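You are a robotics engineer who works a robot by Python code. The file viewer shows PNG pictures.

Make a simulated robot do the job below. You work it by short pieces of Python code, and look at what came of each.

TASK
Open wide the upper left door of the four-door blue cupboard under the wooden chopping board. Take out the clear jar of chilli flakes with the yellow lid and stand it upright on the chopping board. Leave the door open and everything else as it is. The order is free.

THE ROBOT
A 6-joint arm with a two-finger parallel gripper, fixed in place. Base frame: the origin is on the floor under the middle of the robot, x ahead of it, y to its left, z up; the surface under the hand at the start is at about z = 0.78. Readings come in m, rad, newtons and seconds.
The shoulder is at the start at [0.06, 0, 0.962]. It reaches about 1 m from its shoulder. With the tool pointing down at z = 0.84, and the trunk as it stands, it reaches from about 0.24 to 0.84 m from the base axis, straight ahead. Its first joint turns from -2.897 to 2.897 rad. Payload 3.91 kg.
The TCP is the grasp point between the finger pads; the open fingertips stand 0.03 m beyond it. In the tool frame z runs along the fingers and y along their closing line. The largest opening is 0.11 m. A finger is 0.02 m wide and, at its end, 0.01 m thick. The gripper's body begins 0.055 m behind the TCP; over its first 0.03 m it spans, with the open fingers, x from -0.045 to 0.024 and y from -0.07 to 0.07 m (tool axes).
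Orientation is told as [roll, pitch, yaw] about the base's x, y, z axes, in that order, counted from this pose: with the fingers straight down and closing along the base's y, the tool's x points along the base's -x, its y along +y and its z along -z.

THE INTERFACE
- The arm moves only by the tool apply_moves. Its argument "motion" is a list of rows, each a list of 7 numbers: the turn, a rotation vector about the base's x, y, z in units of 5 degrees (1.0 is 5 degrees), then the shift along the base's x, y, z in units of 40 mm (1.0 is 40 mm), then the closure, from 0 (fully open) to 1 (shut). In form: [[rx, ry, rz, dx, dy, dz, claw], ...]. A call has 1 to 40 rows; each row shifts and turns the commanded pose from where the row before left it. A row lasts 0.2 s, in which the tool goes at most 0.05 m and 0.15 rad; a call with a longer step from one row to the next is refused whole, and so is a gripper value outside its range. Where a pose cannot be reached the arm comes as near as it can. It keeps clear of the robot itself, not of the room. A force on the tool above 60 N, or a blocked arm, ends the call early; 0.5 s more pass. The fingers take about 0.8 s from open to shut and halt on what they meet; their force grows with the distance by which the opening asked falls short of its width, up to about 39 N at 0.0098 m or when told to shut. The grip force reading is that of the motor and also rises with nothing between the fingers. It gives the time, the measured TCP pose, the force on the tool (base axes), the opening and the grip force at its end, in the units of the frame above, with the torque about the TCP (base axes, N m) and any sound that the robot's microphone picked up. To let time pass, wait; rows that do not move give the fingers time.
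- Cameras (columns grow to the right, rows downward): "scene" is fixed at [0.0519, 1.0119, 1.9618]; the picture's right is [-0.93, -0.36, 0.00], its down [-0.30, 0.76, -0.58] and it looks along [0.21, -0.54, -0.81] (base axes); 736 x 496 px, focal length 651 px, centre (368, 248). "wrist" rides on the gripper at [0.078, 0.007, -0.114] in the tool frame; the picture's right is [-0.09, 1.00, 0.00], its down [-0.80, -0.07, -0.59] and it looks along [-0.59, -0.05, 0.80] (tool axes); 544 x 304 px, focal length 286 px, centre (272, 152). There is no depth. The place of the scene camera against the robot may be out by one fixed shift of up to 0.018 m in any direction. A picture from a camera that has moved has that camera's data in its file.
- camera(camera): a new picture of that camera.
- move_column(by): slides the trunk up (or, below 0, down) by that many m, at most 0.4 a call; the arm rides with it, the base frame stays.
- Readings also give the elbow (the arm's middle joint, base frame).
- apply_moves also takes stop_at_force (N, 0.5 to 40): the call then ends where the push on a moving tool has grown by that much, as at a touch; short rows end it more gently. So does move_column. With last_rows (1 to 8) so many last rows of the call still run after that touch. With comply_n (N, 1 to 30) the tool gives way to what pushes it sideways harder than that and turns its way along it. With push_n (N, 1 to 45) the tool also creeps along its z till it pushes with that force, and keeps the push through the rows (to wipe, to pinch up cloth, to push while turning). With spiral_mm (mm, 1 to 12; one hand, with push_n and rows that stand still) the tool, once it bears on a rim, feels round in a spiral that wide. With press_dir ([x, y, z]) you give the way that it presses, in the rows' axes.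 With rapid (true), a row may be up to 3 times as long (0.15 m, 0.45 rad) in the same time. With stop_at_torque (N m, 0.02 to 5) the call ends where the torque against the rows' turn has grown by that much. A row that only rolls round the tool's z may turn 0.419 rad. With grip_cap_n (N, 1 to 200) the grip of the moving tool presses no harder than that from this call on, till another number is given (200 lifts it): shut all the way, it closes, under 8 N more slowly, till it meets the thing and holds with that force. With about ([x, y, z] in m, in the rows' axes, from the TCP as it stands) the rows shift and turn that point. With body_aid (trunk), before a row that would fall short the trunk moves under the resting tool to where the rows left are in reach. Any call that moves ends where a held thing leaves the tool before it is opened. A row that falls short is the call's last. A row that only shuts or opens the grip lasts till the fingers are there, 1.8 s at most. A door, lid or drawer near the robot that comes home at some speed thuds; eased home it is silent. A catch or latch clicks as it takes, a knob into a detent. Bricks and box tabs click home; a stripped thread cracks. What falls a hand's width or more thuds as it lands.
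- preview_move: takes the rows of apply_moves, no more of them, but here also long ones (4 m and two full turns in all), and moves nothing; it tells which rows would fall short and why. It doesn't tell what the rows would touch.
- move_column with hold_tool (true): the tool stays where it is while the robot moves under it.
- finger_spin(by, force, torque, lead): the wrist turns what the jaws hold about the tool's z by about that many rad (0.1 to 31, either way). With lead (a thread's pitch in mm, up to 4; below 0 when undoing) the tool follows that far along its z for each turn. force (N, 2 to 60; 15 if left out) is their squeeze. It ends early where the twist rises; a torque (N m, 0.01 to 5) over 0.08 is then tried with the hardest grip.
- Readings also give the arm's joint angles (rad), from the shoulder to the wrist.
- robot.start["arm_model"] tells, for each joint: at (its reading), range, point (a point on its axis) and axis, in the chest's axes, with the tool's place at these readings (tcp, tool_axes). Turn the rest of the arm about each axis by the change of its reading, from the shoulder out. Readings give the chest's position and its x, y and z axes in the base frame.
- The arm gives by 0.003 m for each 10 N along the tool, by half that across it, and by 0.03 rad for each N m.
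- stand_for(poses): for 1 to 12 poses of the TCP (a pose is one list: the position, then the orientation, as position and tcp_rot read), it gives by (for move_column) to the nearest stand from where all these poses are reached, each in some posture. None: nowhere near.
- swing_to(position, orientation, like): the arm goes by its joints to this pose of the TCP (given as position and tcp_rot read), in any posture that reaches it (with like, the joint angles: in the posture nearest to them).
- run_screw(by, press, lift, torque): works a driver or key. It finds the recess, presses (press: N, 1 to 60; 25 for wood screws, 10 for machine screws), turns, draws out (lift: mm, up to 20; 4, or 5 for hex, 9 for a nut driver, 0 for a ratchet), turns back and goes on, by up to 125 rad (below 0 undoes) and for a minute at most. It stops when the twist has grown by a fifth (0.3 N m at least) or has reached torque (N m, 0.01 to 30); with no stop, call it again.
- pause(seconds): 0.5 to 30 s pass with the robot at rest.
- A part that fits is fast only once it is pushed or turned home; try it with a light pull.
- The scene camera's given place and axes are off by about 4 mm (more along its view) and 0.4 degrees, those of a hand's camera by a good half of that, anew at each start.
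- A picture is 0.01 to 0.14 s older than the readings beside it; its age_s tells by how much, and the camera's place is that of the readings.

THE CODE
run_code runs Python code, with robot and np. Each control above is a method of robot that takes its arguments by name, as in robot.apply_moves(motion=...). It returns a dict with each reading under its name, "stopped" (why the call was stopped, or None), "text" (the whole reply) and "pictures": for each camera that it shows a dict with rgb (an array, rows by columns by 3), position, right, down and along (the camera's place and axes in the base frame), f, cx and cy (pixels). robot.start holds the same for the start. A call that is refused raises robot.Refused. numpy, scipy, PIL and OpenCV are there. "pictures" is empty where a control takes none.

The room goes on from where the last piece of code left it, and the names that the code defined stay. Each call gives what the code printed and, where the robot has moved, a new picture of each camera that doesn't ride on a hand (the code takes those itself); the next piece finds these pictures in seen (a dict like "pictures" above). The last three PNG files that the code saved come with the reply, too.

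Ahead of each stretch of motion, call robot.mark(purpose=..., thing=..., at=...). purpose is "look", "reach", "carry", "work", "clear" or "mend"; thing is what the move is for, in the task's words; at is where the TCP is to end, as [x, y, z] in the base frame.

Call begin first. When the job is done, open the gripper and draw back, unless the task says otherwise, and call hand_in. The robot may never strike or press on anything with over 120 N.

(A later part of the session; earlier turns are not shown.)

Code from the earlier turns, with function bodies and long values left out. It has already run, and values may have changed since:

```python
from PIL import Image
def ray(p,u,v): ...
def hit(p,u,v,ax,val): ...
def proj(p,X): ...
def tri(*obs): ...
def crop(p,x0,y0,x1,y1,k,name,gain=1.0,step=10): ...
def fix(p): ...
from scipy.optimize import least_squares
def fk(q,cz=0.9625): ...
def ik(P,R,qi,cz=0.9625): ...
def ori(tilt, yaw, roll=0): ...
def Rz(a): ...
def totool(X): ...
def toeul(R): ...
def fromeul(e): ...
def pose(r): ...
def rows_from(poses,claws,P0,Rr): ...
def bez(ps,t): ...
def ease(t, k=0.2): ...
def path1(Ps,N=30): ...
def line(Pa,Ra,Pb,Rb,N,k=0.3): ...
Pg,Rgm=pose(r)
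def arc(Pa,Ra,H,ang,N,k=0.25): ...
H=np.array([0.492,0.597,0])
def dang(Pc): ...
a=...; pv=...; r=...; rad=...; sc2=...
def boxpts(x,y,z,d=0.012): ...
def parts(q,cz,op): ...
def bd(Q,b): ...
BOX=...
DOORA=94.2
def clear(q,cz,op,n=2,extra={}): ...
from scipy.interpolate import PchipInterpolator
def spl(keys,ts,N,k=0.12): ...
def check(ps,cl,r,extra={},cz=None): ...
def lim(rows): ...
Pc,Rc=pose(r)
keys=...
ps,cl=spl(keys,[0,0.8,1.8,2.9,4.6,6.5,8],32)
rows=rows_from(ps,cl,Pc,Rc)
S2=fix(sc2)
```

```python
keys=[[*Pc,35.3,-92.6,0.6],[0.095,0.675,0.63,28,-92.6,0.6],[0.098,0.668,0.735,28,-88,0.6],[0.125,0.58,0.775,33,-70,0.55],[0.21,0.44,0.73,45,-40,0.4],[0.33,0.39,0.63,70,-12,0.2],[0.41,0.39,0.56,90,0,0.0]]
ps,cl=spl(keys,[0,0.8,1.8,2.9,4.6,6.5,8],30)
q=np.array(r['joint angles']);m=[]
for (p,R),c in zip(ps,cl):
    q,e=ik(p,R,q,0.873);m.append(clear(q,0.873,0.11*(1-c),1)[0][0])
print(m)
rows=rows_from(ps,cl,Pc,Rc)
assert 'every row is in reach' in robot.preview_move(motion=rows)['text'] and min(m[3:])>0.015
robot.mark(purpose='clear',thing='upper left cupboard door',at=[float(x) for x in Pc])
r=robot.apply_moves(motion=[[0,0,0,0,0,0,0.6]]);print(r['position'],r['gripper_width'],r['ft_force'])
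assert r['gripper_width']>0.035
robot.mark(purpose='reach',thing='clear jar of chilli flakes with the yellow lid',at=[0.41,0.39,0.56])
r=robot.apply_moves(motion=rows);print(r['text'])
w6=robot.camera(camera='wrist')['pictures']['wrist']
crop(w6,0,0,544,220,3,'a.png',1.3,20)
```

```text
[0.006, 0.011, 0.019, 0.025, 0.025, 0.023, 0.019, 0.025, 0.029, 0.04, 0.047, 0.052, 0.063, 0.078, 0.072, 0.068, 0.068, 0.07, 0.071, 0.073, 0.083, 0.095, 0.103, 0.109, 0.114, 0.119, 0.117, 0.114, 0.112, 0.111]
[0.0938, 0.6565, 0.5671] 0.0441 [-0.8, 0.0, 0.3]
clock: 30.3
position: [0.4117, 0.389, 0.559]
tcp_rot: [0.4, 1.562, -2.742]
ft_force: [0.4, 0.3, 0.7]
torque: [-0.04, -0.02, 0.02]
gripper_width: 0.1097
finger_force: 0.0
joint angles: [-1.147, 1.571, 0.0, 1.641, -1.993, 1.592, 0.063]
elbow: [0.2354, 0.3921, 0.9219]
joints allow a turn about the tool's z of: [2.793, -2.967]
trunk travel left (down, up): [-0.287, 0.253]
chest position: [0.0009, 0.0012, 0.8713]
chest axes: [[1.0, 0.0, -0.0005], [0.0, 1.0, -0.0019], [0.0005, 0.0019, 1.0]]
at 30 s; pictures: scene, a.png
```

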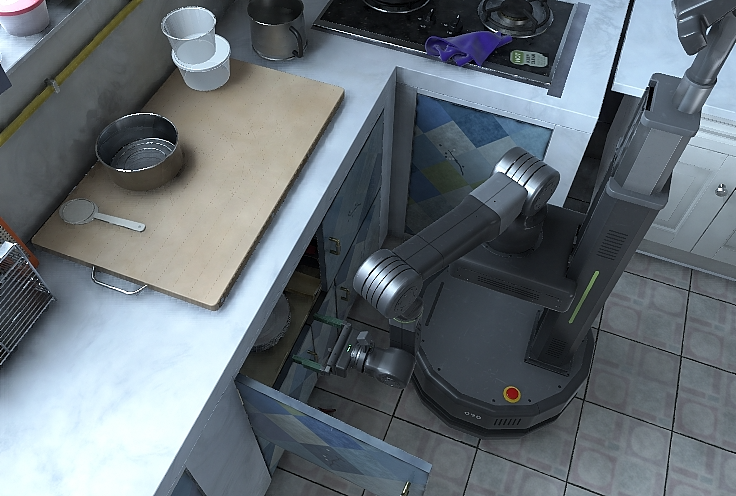

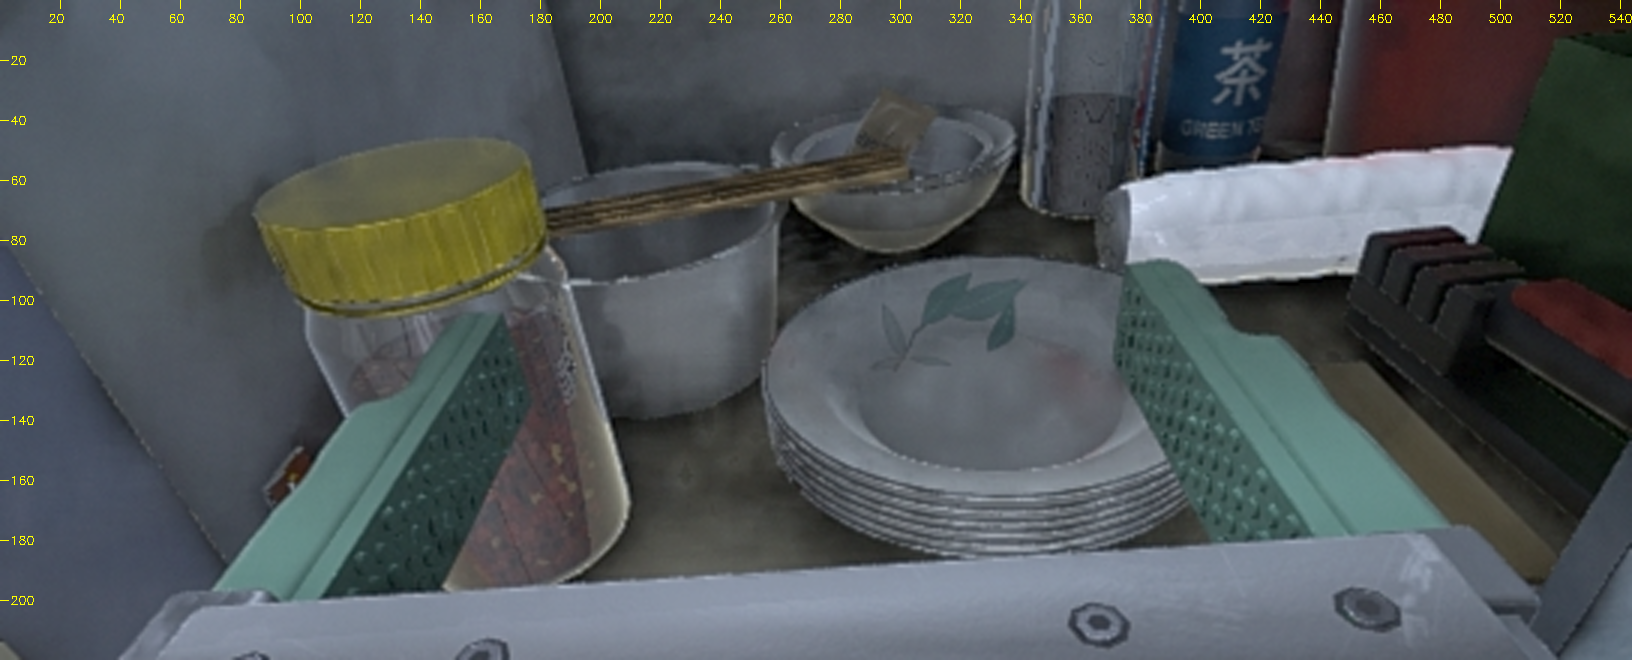

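```python
sc3=seen['scene'];S3=fix(sc3)
crop(w6,70,35,230,205,7,'a.png',1.5,10)
crop(w6,0,0,544,304,3,'b.png',1.8,20)
print(w6['position'])
def circ_res(p,uvs,c,rad,z): return [np.linalg.norm(hit(p,*uv,2,z)[:2]-c)-rad for uv in uvs]
pw=[(254,125),(262,106),(285,92),(320,85.5),(355,87),(262,143),(290,158),(325,164.5),(360,162),(385,154)]
pS=[(252,347),(265,345.5),(277,338),(286,326),(290,312),(288,301),(285,294)]
f=least_squares(lambda x:circ_res(w6,pw,x[:2],x[2],x[3])+circ_res(S3,pS,x[:2],x[2],x[3]),[0.63,0.32,0.1,0.42]);print('plate',f.x,np.abs(f.fun).max())
lid=[(85,70),(92,60),(110,51.5),(130,47.5),(160,46),(174,49.5),(176,55),(160,65),(130,73.5),(100,76),(88,74)]
for z in (0.5,0.52,0.53,0.54,0.55):
    f=least_squares(lambda x:circ_res(w6,lid,x[:2],x[2],z),[0.6,0.5,0.04]);print('lid',z,f.x,np.abs(f.fun).max())
for z in (0.35,0.37): print([hit(w6,*uv,2,z).round(3) for uv in [(210,168),(206,180),(192,192),(183,195)]])
print('left jamb',[hit(w6,*uv,0,0.515).round(3) for uv in [(0,83),(40,138),(75,187)]],[hit(w6,*uv,1,0.597).round(3) for uv in [(0,83),(40,138),(75,187)]])
print('back corner',[hit(w6,*uv,1,0.597).round(3) for uv in [(181,0),(197,57)]])
```

```text
[0.2983 0.3829 0.6393]
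plate [0.6397 0.3237 0.1023 0.437 ] 0.0024257153856978297
lid 0.5 [0.7624 0.6255 0.0723] 0.0070537745014959685
lid 0.52 [0.6958 0.5907 0.062 ] 0.0060410154461240165
lid 0.53 [0.6625 0.5733 0.0568] 0.005534659515349677
lid 0.54 [0.6291 0.5558 0.0516] 0.005028286996065778
lid 0.55 [0.5958 0.5384 0.0464] 0.004521902854362089
[array([0.652, 0.508, 0.35 ]), array([0.623, 0.509, 0.35 ]), array([0.599, 0.525, 0.35 ]), array([0.594, 0.538, 0.35 ])]
[array([0.627, 0.499, 0.37 ]), array([0.601, 0.5  , 0.37 ]), array([0.578, 0.516, 0.37 ]), array([0.573, 0.527, 0.37 ])]
left jamb [array([0.515, 0.608, 0.564]), array([0.515, 0.607, 0.51 ]), array([0.515, 0.606, 0.448])] [array([0.504, 0.597, 0.568]), array([0.505, 0.597, 0.516]), array([0.507, 0.597, 0.456])]
back corner [array([1.019, 0.597, 0.543]), array([1.036, 0.597, 0.408])]
at 30 s; pictures: a.png, b.png
```

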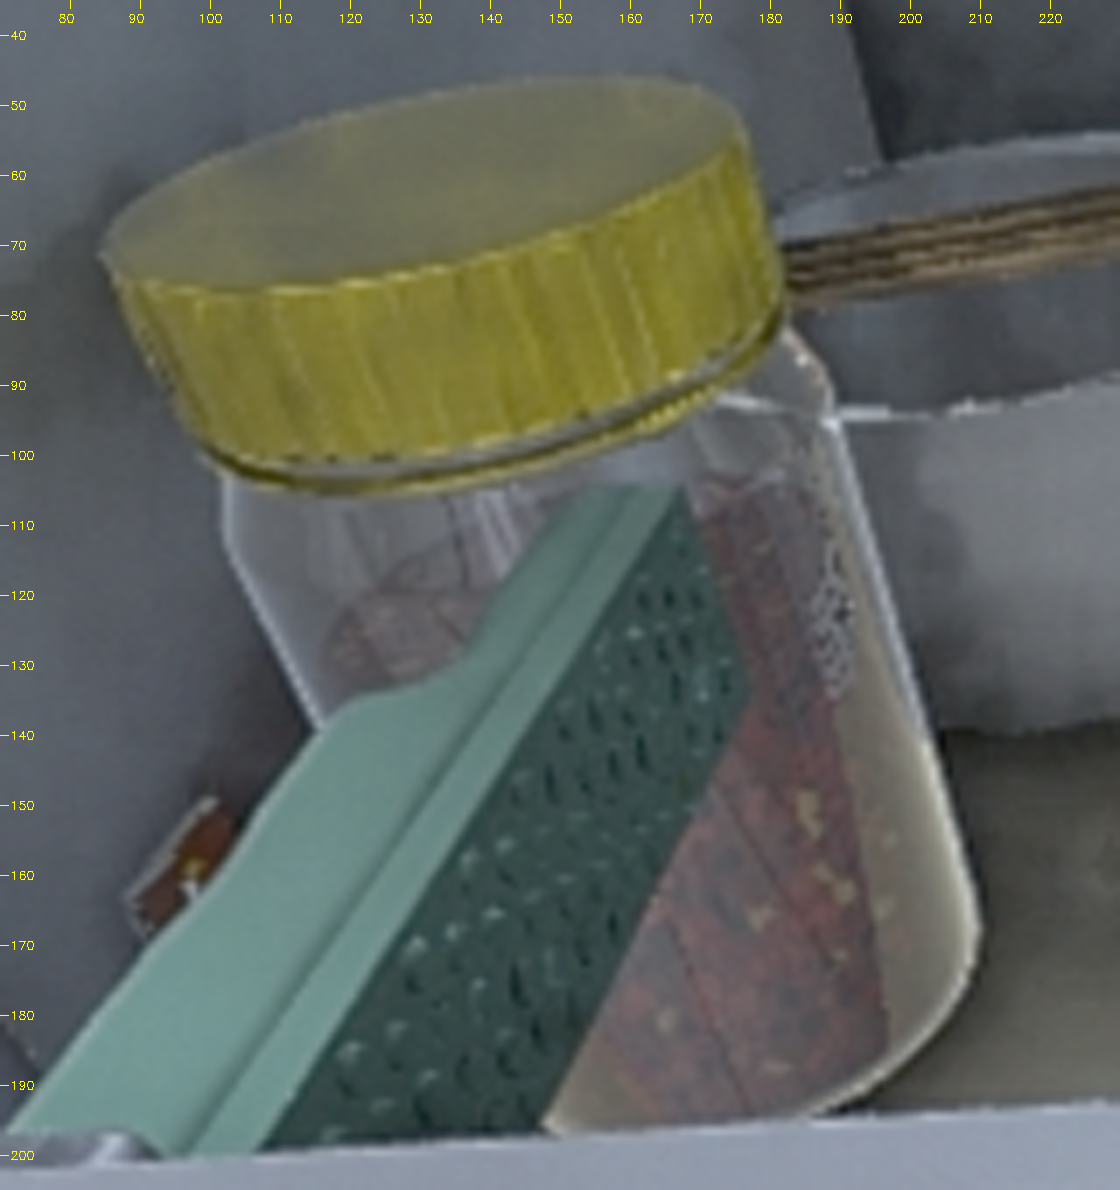

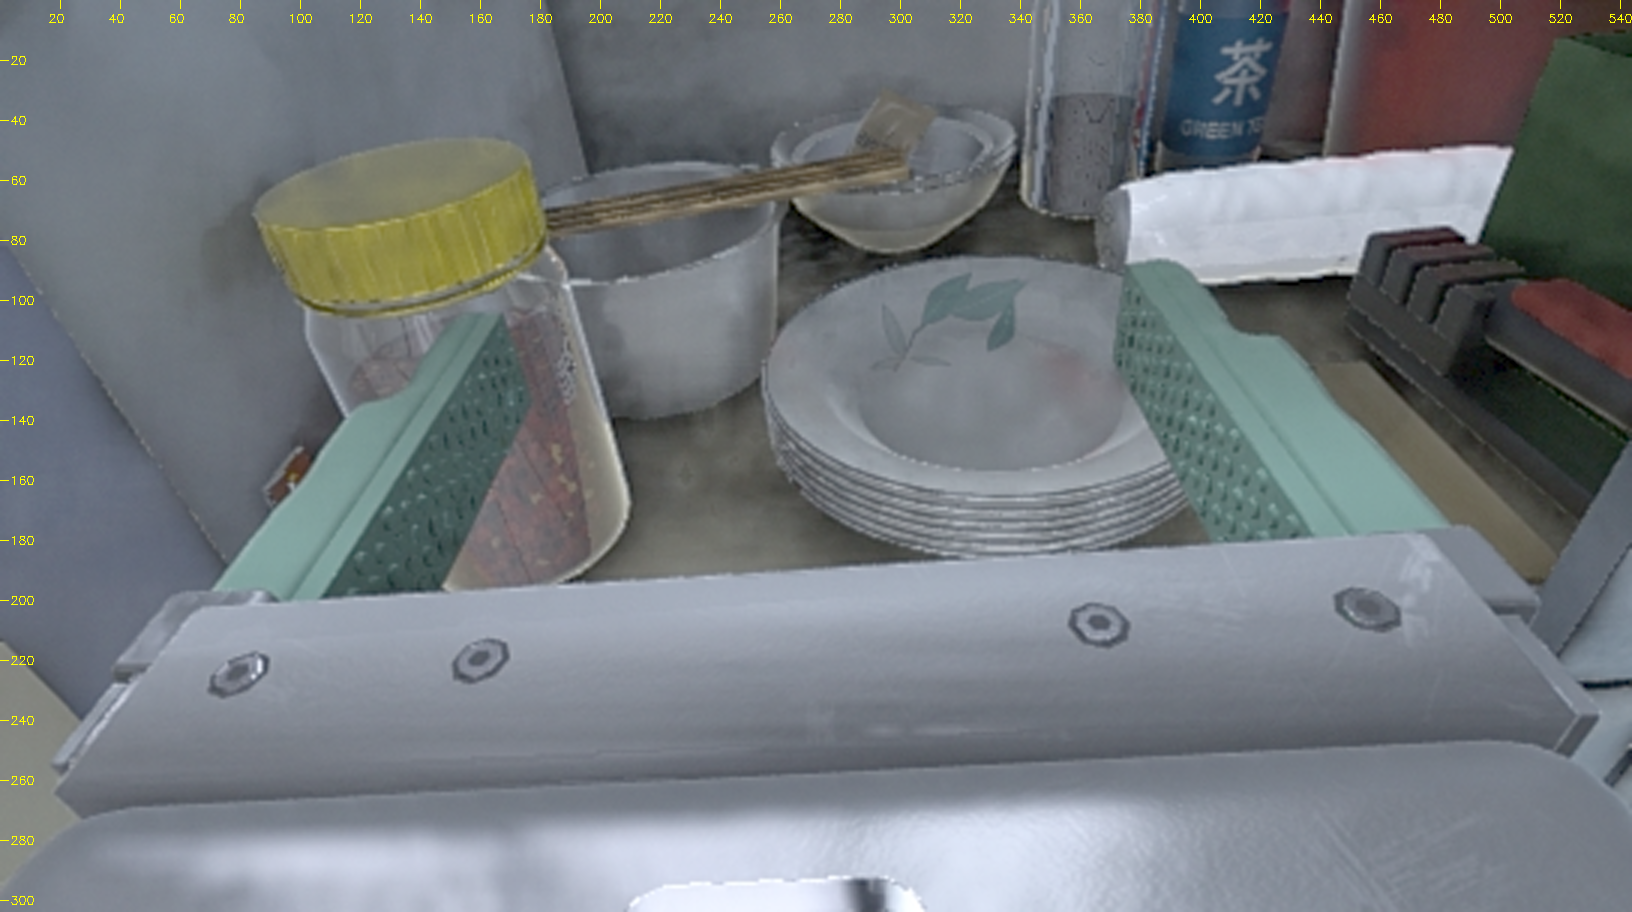

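```python
for z in (0.37,0.38,0.39): print('sachet',z,[hit(w6,*uv,2,z).round(3) for uv in [(88,163),(100,149),(92,169)]])
print('lid pts',np.array([hit(w6,*uv,2,0.545)[:2] for uv in lid]))
def az(p,u,v):
    o,d=ray(p,u,v);return np.degrees(np.arctan2(d[1],d[0])).round(2),np.degrees(np.arcsin(d[2])).round(2)
for n,uvs in dict(bodyL=[(102,112),(109,125),(116,138)],bodyR=[(189.5,94),(196,118),(203,141),(209.5,165)],lidL=[(85,72),(91,86),(97,98)],lidR=[(177,54),(179,66),(182,77)],door=[(0,83),(40,138),(75,187)],corner=[(181,0),(189,30),(196,57)]).items():
    print(n,[az(w6,*uv) for uv in uvs])
print('pot',[hit(w6,*uv,2,0.375).round(3) for uv in [(205,139),(230,137),(252,126)]])
print('plate bottom rim')
for z in (0.38,0.39,0.40,0.41): print(z,np.round(circ_res(w6,[(257,150),(270,167),(295,180),(320,185),(365,181)],np.array([0.6397,0.3237]),0.1023,z),4))
print('door top in scene',[hit(S3,*uv,2,0.695).round(3) for uv in [(239.5,373),(235,380),(431,462),(428,470)]])
print('wall/counter',[hit(S3,*uv,2,0.78).round(3) for uv in [(25,243),(185,65)]])
crop(w6,0,0,220,220,5,'a.png',2.0,20)
```

```text
sachet 0.37 [array([0.661, 0.707, 0.37 ]), array([0.699, 0.706, 0.37 ]), array([0.644, 0.692, 0.37 ])]
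sachet 0.38 [array([0.647, 0.695, 0.38 ]), array([0.684, 0.694, 0.38 ]), array([0.631, 0.68 , 0.38 ])]
sachet 0.39 [array([0.634, 0.683, 0.39 ]), array([0.669, 0.682, 0.39 ]), array([0.618, 0.669, 0.39 ])]
lid pts [[0.5875 0.5863]
 [0.6199 0.5957]
 [0.6478 0.5876]
 [0.6577 0.5668]
 [0.6526 0.5272]
 [0.6331 0.5044]
 [0.6118 0.4962]
 [0.5834 0.505 ]
 [0.5659 0.5293]
 [0.5659 0.5594]
 [0.5745 0.5762]]
bodyL [(np.float64(35.67), np.float64(-21.98)), (np.float64(35.59), np.float64(-24.38)), (np.float64(35.51), np.float64(-26.85))]
bodyR [(np.float64(19.42), np.float64(-22.98)), (np.float64(19.47), np.float64(-27.61)), (np.float64(19.35), np.float64(-32.21)), (np.float64(19.39), np.float64(-37.06))]
lidL [(np.float64(35.26), np.float64(-15.22)), (np.float64(35.39), np.float64(-17.52)), (np.float64(35.38), np.float64(-19.59))]
lidR [(np.float64(19.65), np.float64(-15.66)), (np.float64(19.9), np.float64(-17.73)), (np.float64(19.93), np.float64(-19.72))]
door [(np.float64(46.15), np.float64(-13.53)), (np.float64(45.94), np.float64(-22.48)), (np.float64(45.79), np.float64(-31.59))]
corner [(np.float64(16.55), np.float64(-7.33)), (np.float64(16.44), np.float64(-12.1)), (np.float64(16.37), np.float64(-16.74))]
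pot [array([0.7  , 0.52 , 0.375]), array([0.701, 0.477, 0.375]), array([0.731, 0.441, 0.375])]
plate bottom rim
0.38 [ 0.0027 -0.0128 -0.023  -0.0265 -0.0216]
0.39 [ 0.0003 -0.0088 -0.0142 -0.0161 -0.0138]
0.4 [-0.0003 -0.0036 -0.0051 -0.0057 -0.0054]
0.41 [0.001  0.0028 0.0045 0.0047 0.0035]
door top in scene [array([0.495, 0.579, 0.695]), array([0.496, 0.596, 0.695]), array([0.065, 0.609, 0.695]), array([0.066, 0.626, 0.695])]
wall/counter [array([1.056, 0.505, 0.78 ]), array([ 1.039, -0.156,  0.78 ])]
at 30 s; pictures: a.png
```

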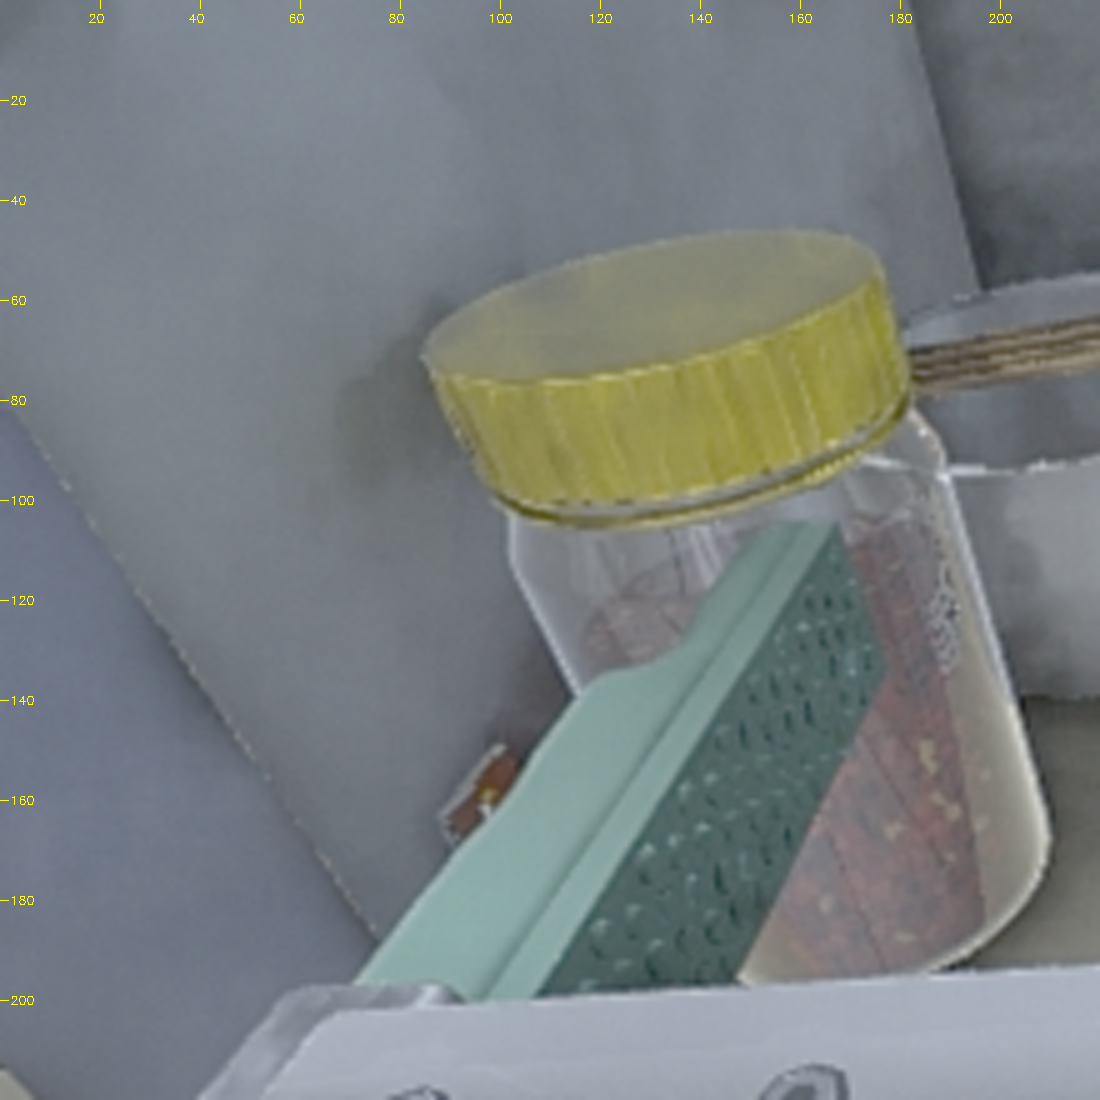

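```python
J=np.array([0.603,0.5415,0.488])
BOX['left']=[(0.492,1.1),(0.600,0.9),(0,0.7)];BOX['low']=[(0.494,1.1),(-0.4,0.7),(0,0.38)]
for cz in (0.8725,0.75,0.68,0.60):
  for tilt in (90,80,70,62):
    q=np.array(r['joint angles']);best=None
    for th in range(10,60,1):
        R=ori(tilt,th,180);T=J-0.015*R[:,2]
        q,e=ik(T,R,q,cz)
        if e>1e-4 or q[4]<-2.82: break
        best=(th,q.copy())
    th,q=best
    print(cz,tilt,th,q.round(2),[c for c in clear(q,cz,0.11,6) if c[1]!='fing'][:3])
```

```text
0.8725 90 28 [-0.79  1.79  0.    0.92 -2.81  1.16 -0.14] [(0.009, 'body', 'door'), (0.028, 'body', 'left'), (0.053, 'wrist', 'low')]
0.8725 80 29 [-0.78  1.7   0.    1.01 -2.82  0.98 -0.14] [(0.01, 'body', 'door'), (0.026, 'body', 'left'), (0.05, 'fore', 'counter')]
0.8725 70 30 [-0.77  1.62  0.    1.06 -2.81  0.78 -0.15] [(0.012, 'body', 'door'), (0.024, 'body', 'left'), (0.033, 'fore', 'counter')]
0.8725 62 31 [-0.76  1.57  0.    1.08 -2.8   0.6  -0.18] [(0.013, 'body', 'door'), (0.016, 'fore', 'counter'), (0.021, 'body', 'left')]
0.75 90 28 [-0.79  1.51  0.    1.18 -2.81  1.14 -0.14] [(0.009, 'body', 'door'), (0.028, 'body', 'left'), (0.053, 'wrist', 'low')]
0.75 80 29 [-0.78  1.43  0.    1.24 -2.81  0.94 -0.15] [(0.01, 'body', 'door'), (0.026, 'body', 'left'), (0.056, 'fore', 'counter')]
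0.75 70 30 [-0.77  1.36  0.    1.26 -2.79  0.72 -0.19] [(0.012, 'body', 'door'), (0.024, 'body', 'left'), (0.041, 'fore', 'counter')]
0.75 62 32 [-0.75  1.31  0.    1.26 -2.79  0.52 -0.21] [(0.015, 'body', 'door'), (0.022, 'fore', 'counter'), (0.023, 'body', 'left')]
0.68 90 28 [-0.79  1.36  0.    1.29 -2.8   1.1  -0.16] [(0.009, 'body', 'door'), (0.028, 'body', 'left'), (0.052, 'wrist', 'low')]
0.68 80 29 [-0.78  1.28  0.    1.33 -2.79  0.88 -0.18] [(0.01, 'body', 'door'), (0.026, 'body', 'left'), (0.064, 'flange', 'door')]
0.68 70 31 [-0.76  1.21  0.    1.33 -2.79  0.65 -0.21] [(0.013, 'body', 'door'), (0.025, 'body', 'left'), (0.046, 'fore', 'counter')]
0.68 62 33 [-0.75  1.17  0.    1.32 -2.78  0.44 -0.25] [(0.016, 'body', 'door'), (0.024, 'body', 'left'), (0.027, 'fore', 'counter')]
0.6 90 29 [-0.78  1.19  0.    1.37 -2.82  1.01 -0.18] [(0.01, 'body', 'door'), (0.029, 'body', 'left'), (0.05, 'wrist', 'low')]
0.6 80 30 [-0.77  1.12  0.    1.39 -2.79  0.79 -0.21] [(0.012, 'body', 'door'), (0.028, 'body', 'left'), (0.067, 'flange', 'door')]
0.6 70 33 [-0.75  1.05  0.    1.38 -2.81  0.53 -0.23] [(0.016, 'body', 'door'), (0.028, 'body', 'left'), (0.053, 'fore', 'counter')]
0.6 62 35 [-0.74  1.02  0.    1.35 -2.78  0.32 -0.28] [(0.019, 'body', 'door'), (0.027, 'body', 'left'), (0.035, 'fore', 'counter')]
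at 30 s; pictures: none, as the robot has not moved
```

```python
Pc,Rc=pose(r)
th=29;dh=np.array([np.cos(np.radians(th)),np.sin(np.radians(th)),0]);lh=np.array([-dh[1],dh[0],0])
Rj=ori(82,th,180)
PJ=J-0.15*dh-0.005*lh+[0,0,0.012]
ps=line(Pc,Rc,PJ,Rj,9);cl=[0]*9
check(ps,cl,r);rows=rows_from(ps,cl,Pc,Rc);print(lim(rows))
assert 'every row is in reach' in robot.preview_move(motion=rows)['text']
robot.mark(purpose='reach',thing='clear jar of chilli flakes with the yellow lid',at=[float(x) for x in J-0.015*dh])
r=robot.apply_moves(motion=rows);print(r['text'])
w7=robot.camera(camera='wrist')['pictures']['wrist']
crop(w7,0,0,544,220,3,'a.png',1.7,20);print(w7['position'])
```

```text
[0.414 0.391 0.557] [-1.14  1.57  0.    1.64 -2.02  1.59  0.06] 0.0 [(0.109, 'fing', 'door'), (0.12, 'body', 'door')]
[0.419 0.398 0.552] [-1.11  1.58  0.    1.63 -2.09  1.58  0.05] 0.0 [(0.101, 'fing', 'door'), (0.116, 'body', 'door')]
[0.428 0.409 0.544] [-1.07  1.59  0.    1.61 -2.2   1.56  0.03] 0.0 [(0.088, 'fing', 'door'), (0.109, 'body', 'door')]
[0.438 0.421 0.534] [-1.02  1.6   0.    1.58 -2.33  1.53  0.02] 0.0 [(0.075, 'fing', 'door'), (0.101, 'body', 'door')]
[0.448 0.433 0.525] [-0.97  1.61  0.    1.55 -2.46  1.5   0.  ] 0.0 [(0.061, 'fing', 'door'), (0.093, 'fing', 'left')]
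[0.458 0.445 0.515] [-0.93  1.62  0.    1.51 -2.59  1.45 -0.01] 0.0 [(0.049, 'fing', 'door'), (0.08, 'fing', 'left')]
[0.467 0.456 0.507] [-0.89  1.63  0.    1.47 -2.7   1.41 -0.02] 0.0 [(0.037, 'fing', 'door'), (0.068, 'fing', 'left')]
[0.472 0.462 0.502] [-0.86  1.64  0.    1.44 -2.77  1.37 -0.03] 0.0 [(0.031, 'fing', 'door'), (0.062, 'fing', 'left')]
[0.474 0.464 0.5  ] [-0.86  1.64  0.    1.43 -2.79  1.36 -0.03] 0.0 [(0.029, 'fing', 'door'), (0.06, 'fing', 'left')]
(np.float64(0.08297990869835878), np.float64(0.01815162519950533))
clock: 33.0
position: [0.4721, 0.4642, 0.5013]
tcp_rot: [0.001, 1.431, -2.64]
ft_force: [-0.3, -0.7, 0.1]
torque: [-0.01, 0.03, 0.01]
gripper_width: 0.1097
finger_force: 0.1
joint angles: [-0.86, 1.642, 0.0, 1.429, -2.78, 1.368, -0.023]
elbow: [0.3424, 0.3291, 0.8923]
joints allow a turn about the tool's z of: [2.967, -2.967]
trunk travel left (down, up): [-0.287, 0.253]
chest position: [0.0013, 0.001, 0.8713]
chest axes: [[1.0, 0.0, -0.0009], [0.0, 1.0, -0.0017], [0.0009, 0.0017, 1.0]]
[0.3885 0.4094 0.5939]
at 33 s; pictures: scene, a.png
```

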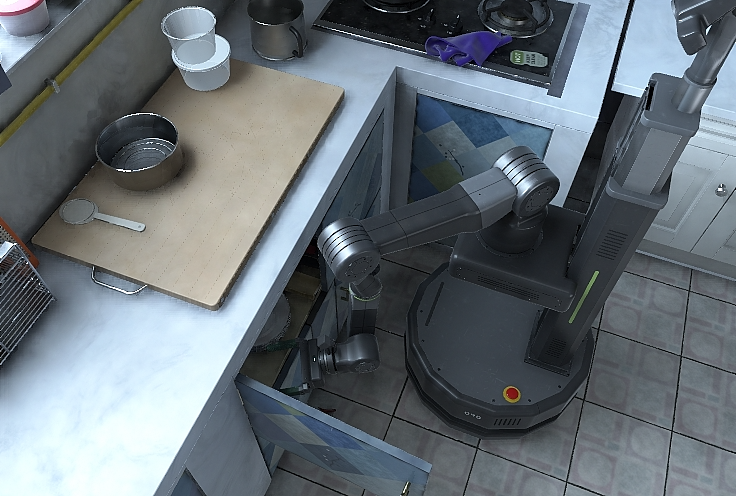

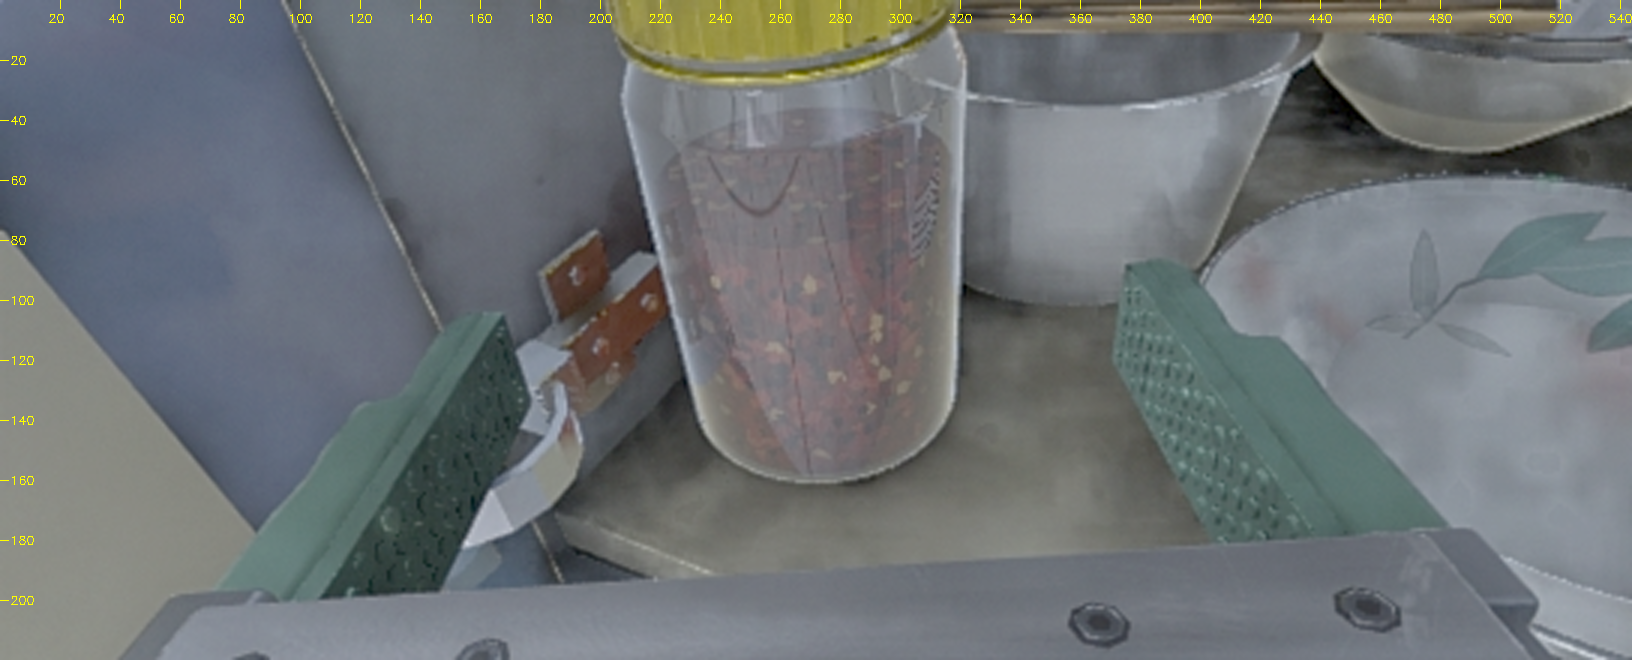

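```python
for n,a,b in [('c1',(88.3,163),(180,91)),('c2',(100.3,149),(199,77)),('screw',(97.3,162),(192.5,91.3)),('leaf',(342,93),(0,0))][:3]:
    print(n,tri((w6,*a),(w7,*b)))
print('leaf tip',tri((w6,294,101),(w7,474,76.5)),tri((w6,323,91.5),(w7,535,71)),tri((w6,316,121.5),(w7,503,118.5)))
for n,uvs in dict(bodyL=[(207,35),(215.5,70),(225,105),(232,135)],bodyR=[(322,25),(321.5,60),(320.5,100),(318.5,130)],door=[(94,0),(120,56),(147,110)]).items():
    print(n,[az(w7,*uv) for uv in uvs])
for z in (0.37,0.38,0.39,0.40):
    print(z,'wall',[hit(w7,*uv,2,z).round(3) for uv in [(186,169),(205,148),(227,125)]],'front',hit(w7,238,191,2,z).round(3))
    f=least_squares(lambda x:circ_res(w7,[(234,143),(245,155),(270,161),(295,157),(312,146),(318,135)],x[:2],x[2],z),[0.6,0.54,0.04]);print('   jar',f.x,np.abs(f.fun).max())
crop(w7,140,0,340,200,6,'a.png',1.7,10)
```

```text
c1 (array([0.5455, 0.6039, 0.4555]), [np.float64(2.8001592390514438e-05), np.float64(2.8001592390601462e-05)])
c2 (array([0.5766, 0.607 , 0.4524]), [np.float64(7.092351368421234e-05), np.float64(7.092351368423943e-05)])
screw (array([0.5654, 0.6102, 0.4415]), [np.float64(0.00014937382484202415), np.float64(0.0001493738248419731)])
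leaf tip (array([0.6799, 0.367 , 0.4433]), [np.float64(0.00046733554203562606), np.float64(0.00046733554203560226)]) (array([0.698 , 0.3221, 0.4468]), [np.float64(0.00013286870817756115), np.float64(0.00013286870817765323)]) (array([0.6453, 0.3388, 0.4271]), [np.float64(1.3856556560452941e-05), np.float64(1.3856556560222751e-05)])
bodyL [(np.float64(42.67), np.float64(-20.59)), (np.float64(42.69), np.float64(-26.82)), (np.float64(42.49), np.float64(-33.56)), (np.float64(42.57), np.float64(-39.56))]
bodyR [(np.float64(20.17), np.float64(-21.06)), (np.float64(20.02), np.float64(-27.1)), (np.float64(19.9), np.float64(-34.52)), (np.float64(20.12), np.float64(-40.35))]
door [(np.float64(58.82), np.float64(-11.94)), (np.float64(58.97), np.float64(-20.53)), (np.float64(58.82), np.float64(-30.35))]
0.37 wall [array([0.521, 0.609, 0.37 ]), array([0.556, 0.61 , 0.37 ]), array([0.602, 0.61 , 0.37 ])] front [0.519 0.539 0.37 ]
   jar [0.6164 0.5483 0.0522] 0.00035759976133151877
0.38 wall [array([0.515, 0.6  , 0.38 ]), array([0.549, 0.601, 0.38 ]), array([0.592, 0.601, 0.38 ])] front [0.513 0.533 0.38 ]
   jar [0.6062 0.5421 0.0499] 0.0003416273069683229
0.39 wall [array([0.509, 0.591, 0.39 ]), array([0.541, 0.592, 0.39 ]), array([0.583, 0.592, 0.39 ])] front [0.507 0.528 0.39 ]
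   jar [0.596  0.5359 0.0476] 0.00032565585579544254
0.4 wall [array([0.503, 0.582, 0.4  ]), array([0.534, 0.583, 0.4  ]), array([0.573, 0.583, 0.4  ])] front [0.501 0.522 0.4  ]
   jar [0.5858 0.5297 0.0452] 0.00030968470731141534
at 33 s; pictures: a.png
```

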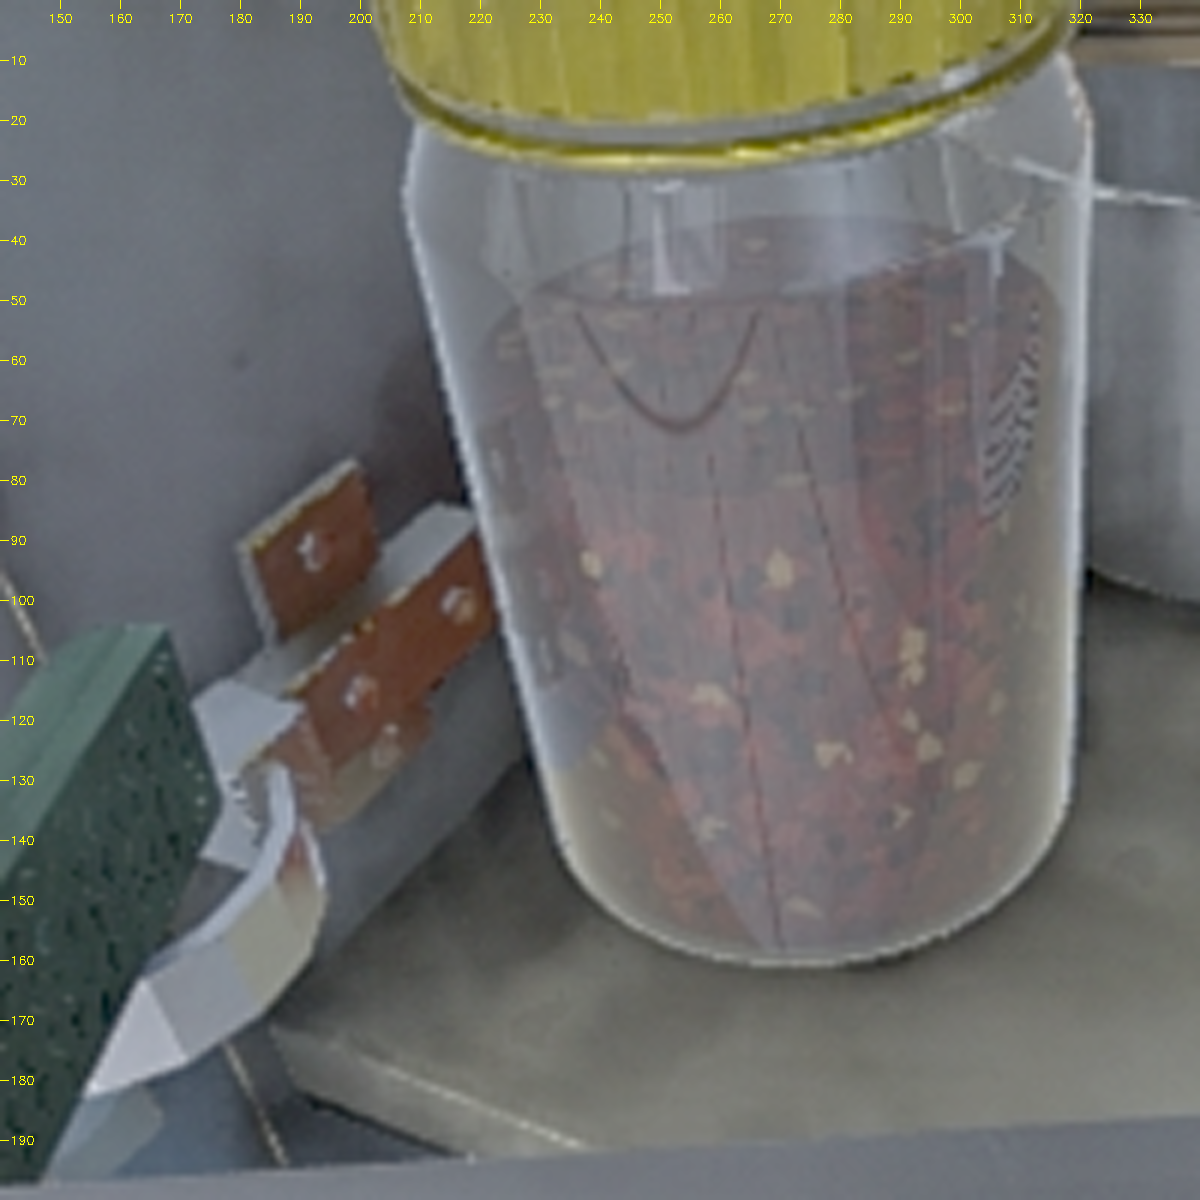

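```python
Pc,Rc=pose(r)
wt=dict(w7);wt['position']=Rc.T@(w7['position']-Pc)
for k in('right','down','along'): wt[k]=Rc.T@w7[k]
print(wt['position'])
for n,uv in dict(tipin=(167,104.5),tipout=(156,104.5),round=(148,111),stepin=(134,131),stepout=(120,136),mid=(100,162),base=(73,197),carr=(57,198.5),Rtipin=(375.5,88),Rtipout=(391,86.5),Rstep=(427,112.5),Rbase=(483,176)).items():
    print(n,hit(wt,*uv,0,0.01),hit(wt,*uv,0,0.0115))
print('body corners',[hit(wt,*uv,0,0.024) for uv in [(63,206),(19,265),(476,178),(526,239)]])
crop(w7,0,90,200,280,6,'a.png',1.3,10)
```

```text
[ 0.0778  0.008  -0.1116]
tipin [ 0.01   -0.0565  0.0317] [ 0.0115 -0.0551  0.0286]
tipout [ 0.01   -0.0631  0.0329] [ 0.0115 -0.0616  0.0297]
round [ 0.01   -0.0651  0.0256] [ 0.0115 -0.0635  0.0226]
stepin [ 0.01   -0.0648  0.0054] [ 0.0115 -0.0632  0.0028]
stepout [ 0.01   -0.0702  0.0017] [ 0.0115 -0.0685 -0.0008]
mid [ 0.01   -0.0701 -0.018 ] [ 0.0115 -0.0684 -0.0201]
base [ 0.01   -0.07   -0.0383] [ 0.0115 -0.0683 -0.0399]
carr [ 0.01   -0.0759 -0.0385] [ 0.0115 -0.074  -0.0402]
Rtipin [0.01   0.0574 0.0314] [0.0115 0.0563 0.0282]
Rtipout [0.01   0.0656 0.0317] [0.0115 0.0643 0.0285]
Rstep [0.01   0.0717 0.0021] [ 0.0115  0.0703 -0.0004]
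Rbase [ 0.01    0.0714 -0.0409] [ 0.0115  0.07   -0.0424]
body corners [array([ 0.024 , -0.0548, -0.0568]), array([ 0.024 , -0.0542, -0.0747]), array([ 0.024 ,  0.0562, -0.056 ]), array([ 0.024 ,  0.0558, -0.0748])]
at 33 s; pictures: a.png
```

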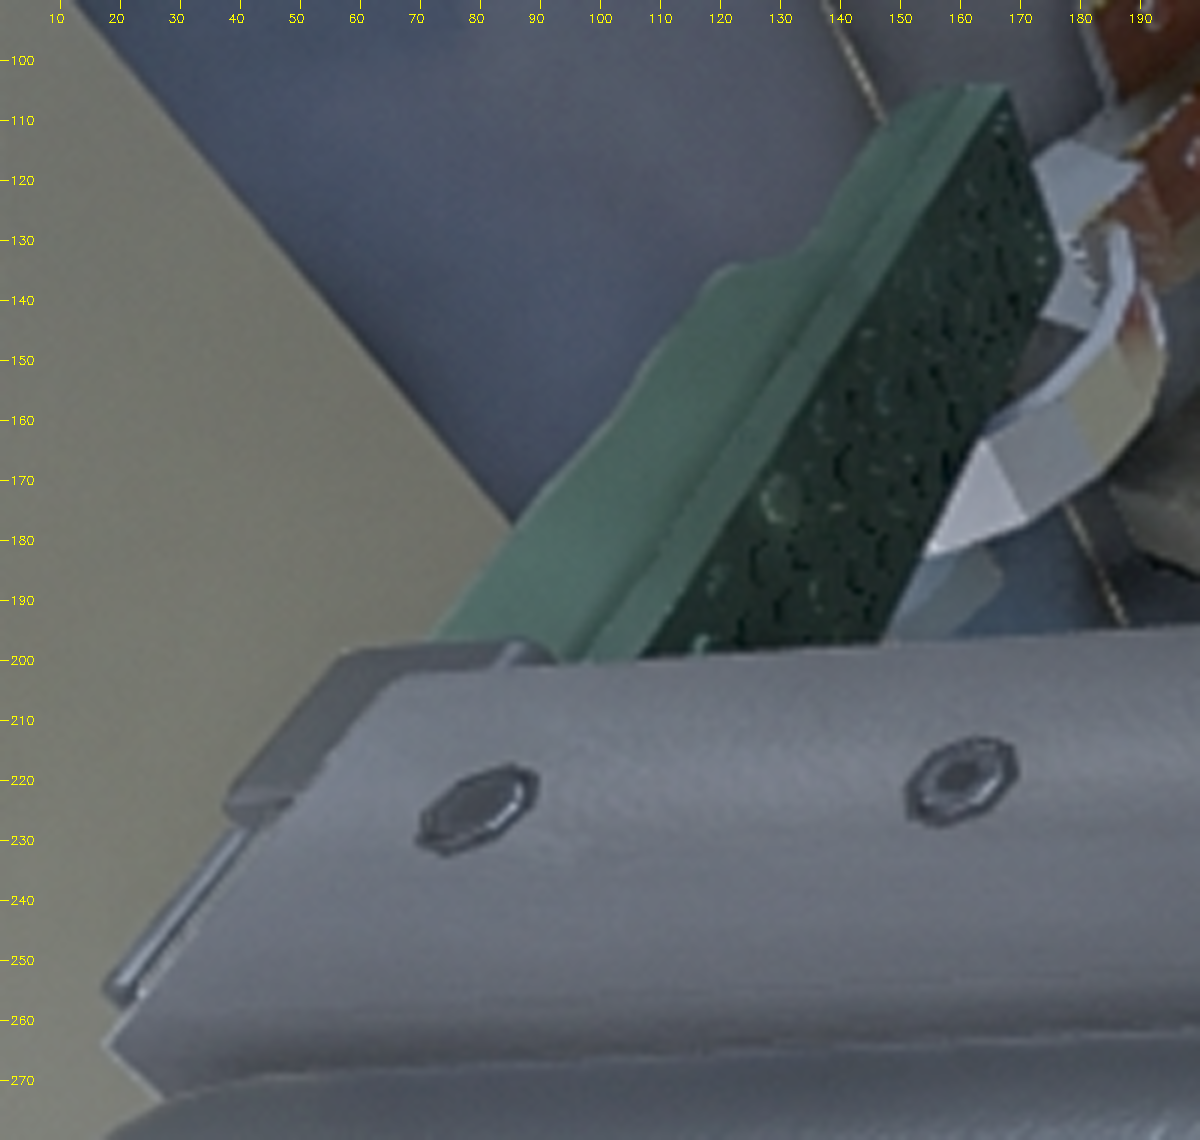

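```python
J=np.array([0.603,0.540,0.481])
Rj=ori(81,29,180)
T=J-0.06*Rj[:,2]-0.0035*lh
ps=line(Pc,Rc,T,Rj,8);cl=[0]*8
check(ps,cl,r);rows=rows_from(ps,cl,Pc,Rc)
assert 'every row is in reach' in robot.preview_move(motion=rows)['text']
r=robot.apply_moves(motion=rows);print(r['text'],T)
w8=robot.camera(camera='wrist')['pictures']['wrist']
crop(w8,120,0,420,200,5,'a.png',1.7,10);print(w8['position'])
```

```text
[0.475 0.466 0.501] [-0.86  1.64  0.    1.43 -2.78  1.36 -0.03] 0.0 [(0.027, 'fing', 'door'), (0.058, 'fing', 'left')]
[0.484 0.471 0.5  ] [-0.85  1.64  0.    1.4  -2.79  1.33 -0.04] 0.0 [(0.022, 'fing', 'door'), (0.05, 'fing', 'left')]
[0.498 0.478 0.498] [-0.84  1.65  0.    1.35 -2.8   1.29 -0.05] 0.0 [(0.013, 'fing', 'door'), (0.04, 'fing', 'left')]
[0.512 0.486 0.496] [-0.82  1.65  0.    1.3  -2.81  1.25 -0.06] 0.0 [(0.012, 'fing', 'door'), (0.032, 'fing', 'left')]
[0.527 0.494 0.494] [-0.81  1.66  0.    1.25 -2.81  1.2  -0.07] 0.0 [(0.012, 'fing', 'door'), (0.024, 'fing', 'left')]
[0.541 0.502 0.492] [-0.8   1.67  0.    1.2  -2.82  1.16 -0.09] 0.0 [(0.012, 'fing', 'door'), (0.017, 'fing', 'left')]
[0.55  0.507 0.491] [-0.8   1.67  0.    1.17 -2.82  1.13 -0.09] 0.0 [(0.012, 'fing', 'door'), (0.012, 'fing', 'left')]
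[0.553 0.508 0.49 ] [-0.79  1.68  0.    1.16 -2.82  1.12 -0.1 ] 0.0 [(0.01, 'fing', 'left'), (0.013, 'fing', 'door')]
clock: 35.1
position: [0.5531, 0.5087, 0.4888]
tcp_rot: [0.001, 1.414, -2.631]
ft_force: [-0.3, 0.6, 1.0]
torque: [-0.01, 0.02, 0.03]
gripper_width: 0.1097
finger_force: 0.0
joint angles: [-0.792, 1.679, 0.0, 1.155, -2.831, 1.122, -0.093]
elbow: [0.3632, 0.3066, 0.873]
joints allow a turn about the tool's z of: [2.967, -2.793]
trunk travel left (down, up): [-0.287, 0.253]
chest position: [0.0012, 0.001, 0.8733]
chest axes: [[1.0, 0.0, -0.0012], [0.0, 1.0, -0.0018], [0.0012, 0.0018, 1.0]] [0.5529 0.5082 0.4904]
[0.4693 0.454  0.5853]
at 35 s; pictures: scene, a.png
```

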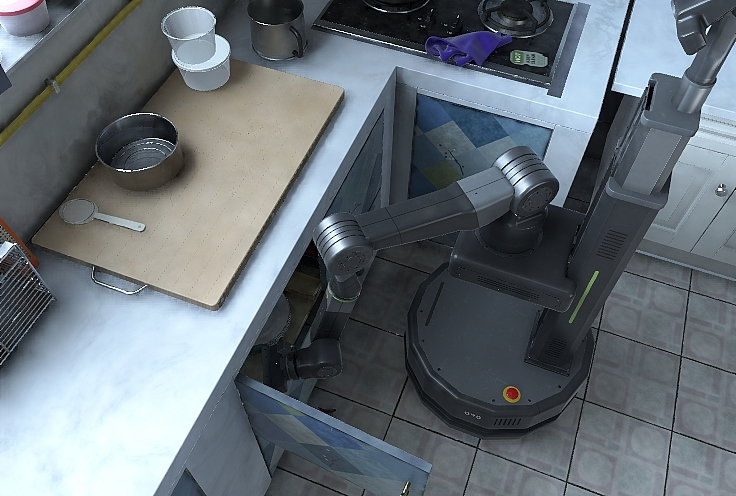

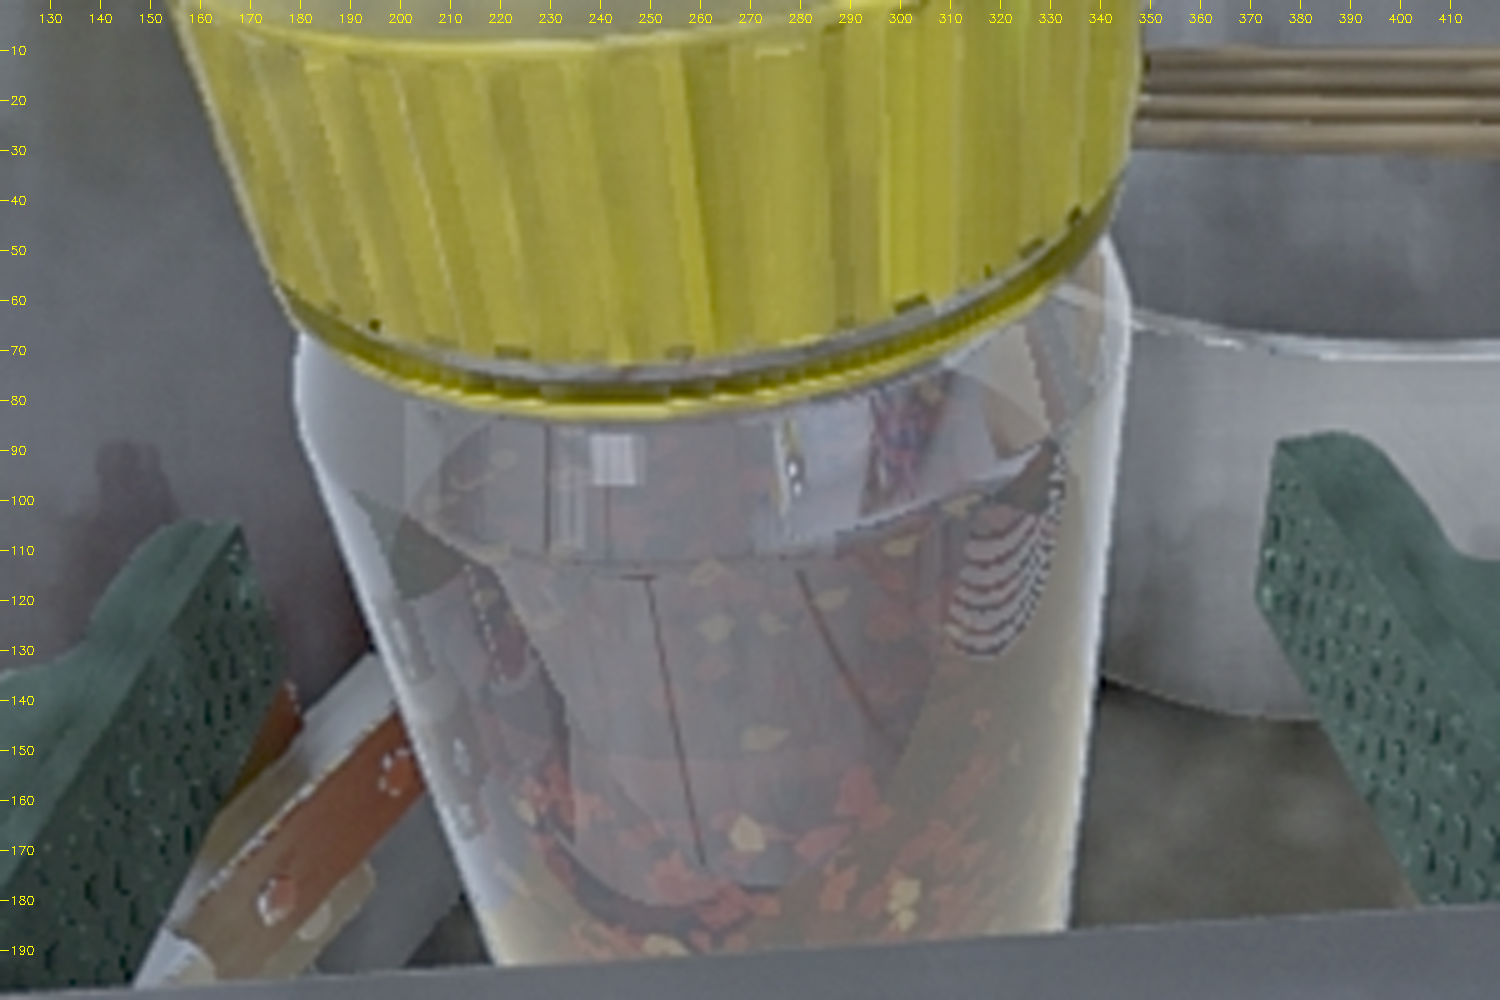

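```python
from scipy.ndimage import map_coordinates,gaussian_filter
def edge(p,a,b,sign,n=25,wd=3):
    g=gaussian_filter(p['rgb'].astype(float).mean(2),(1.0,0.5));out=[]
    for t in np.linspace(0,1,n):
        u=a[0]+(b[0]-a[0])*t;v=a[1]+(b[1]-a[1])*t
        us=u+np.linspace(-wd,wd,61);val=map_coordinates(g,[np.full(61,v-0.5),us-0.5],order=3)
        out.append((us[np.argmax(sign*np.gradient(val))],v))
    return out
E=[(w6,edge(w6,(103,114),(115,136),1,10),1),(w6,edge(w6,(191,100),(208,160),-1),-1),
   (w7,edge(w7,(208,40),(231,130),1),1),(w7,edge(w7,(322,38),(318.7,128),-1),-1),
   (w8,edge(w8,(182,96),(218,190),1),1),(w8,edge(w8,(345.5,72),(334,182),-1),-1)]
AZ=[(p,np.median([az(p,*uv)[0] for uv in e]),sg) for p,e,sg in E];print([a[1] for a in AZ])
def res(x,sel=AZ):
    o=[]
    for p,a,sg in sel:
        n=np.array([-np.sin(np.radians(a)),np.cos(np.radians(a))]);o.append((p['position'][:2]-x[:2])@n-sg*x[2])
    return o
f=least_squares(res,[0.6,0.54,0.048]);print(f.x,f.fun);JF=f.x
print(least_squares(lambda x:res(x,AZ[2:]),[0.6,0.54,0.048]).x)
Pc,Rc=pose(r)
d=Rc[:,2].copy();d[2]=0;d/=np.linalg.norm(d);l=np.array([-d[1],d[0],0])
print('along,lat from TCP',(JF[:2]-Pc[:2])@d[:2],(JF[:2]-Pc[:2])@l[:2],'cam in tool',Rc.T@(w8['position']-Pc))
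print('hinge screws',tri((w7,216.3,100),(w8,200,153.5)),tri((w7,200,115.3),(w8,175,180)))
print('c2',tri((w6,100.3,149),(w7,199,77)))
# heights on the jar's near side
def zat(p,u,v,dist):
    o,dd=ray(p,u,v);return o[2]+dd[2]/np.linalg.norm(dd[:2])*dist
D8=np.linalg.norm(JF[:2]-w8['position'][:2]);D7=np.linalg.norm(JF[:2]-w7['position'][:2])
print('lid top',zat(w8,250,8,D8-JF[2]+0.002),'lid bottom',zat(w8,255,84,D8-JF[2]+0.002),'shoulder',zat(w8,179.5,86,np.sqrt(D8**2-JF[2]**2)),'bottom',zat(w7,274,161,D7-JF[2]))
print('wall line',[hit(w8,*uv,2,0.381) for uv in [(213,180),(201,193)]])
```

```text
[np.float64(35.765), np.float64(19.34), np.float64(42.65), np.float64(20.12), np.float64(51.44), np.float64(15.16)]
[0.6013 0.5403 0.0489] [ 0.0005  0.0007 -0.001  -0.0008  0.0005  0.0001]
[0.5972 0.5373 0.0477]
along,lat from TCP 0.05743991870684324 0.004074497493973044 cam in tool [ 0.0797  0.0069 -0.1137]
hinge screws (array([0.5724, 0.5881, 0.4322]), [np.float64(0.0002480844237993785), np.float64(0.00024808442379937367)]) (array([0.5422, 0.5851, 0.4351]), [np.float64(0.0006208424554239907), np.float64(0.0006208424554240005)])
c2 (array([0.5766, 0.607 , 0.4524]), [np.float64(7.092351368421234e-05), np.float64(7.092351368423943e-05)])
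lid top 0.5487825600404135 lid bottom 0.5173121947006102 shoulder 0.5024660068073847 bottom 0.3848510300073573
wall line [array([0.5838, 0.5993, 0.381 ]), array([0.5668, 0.6003, 0.381 ])]
at 35 s; pictures: none, as the robot has not moved
```

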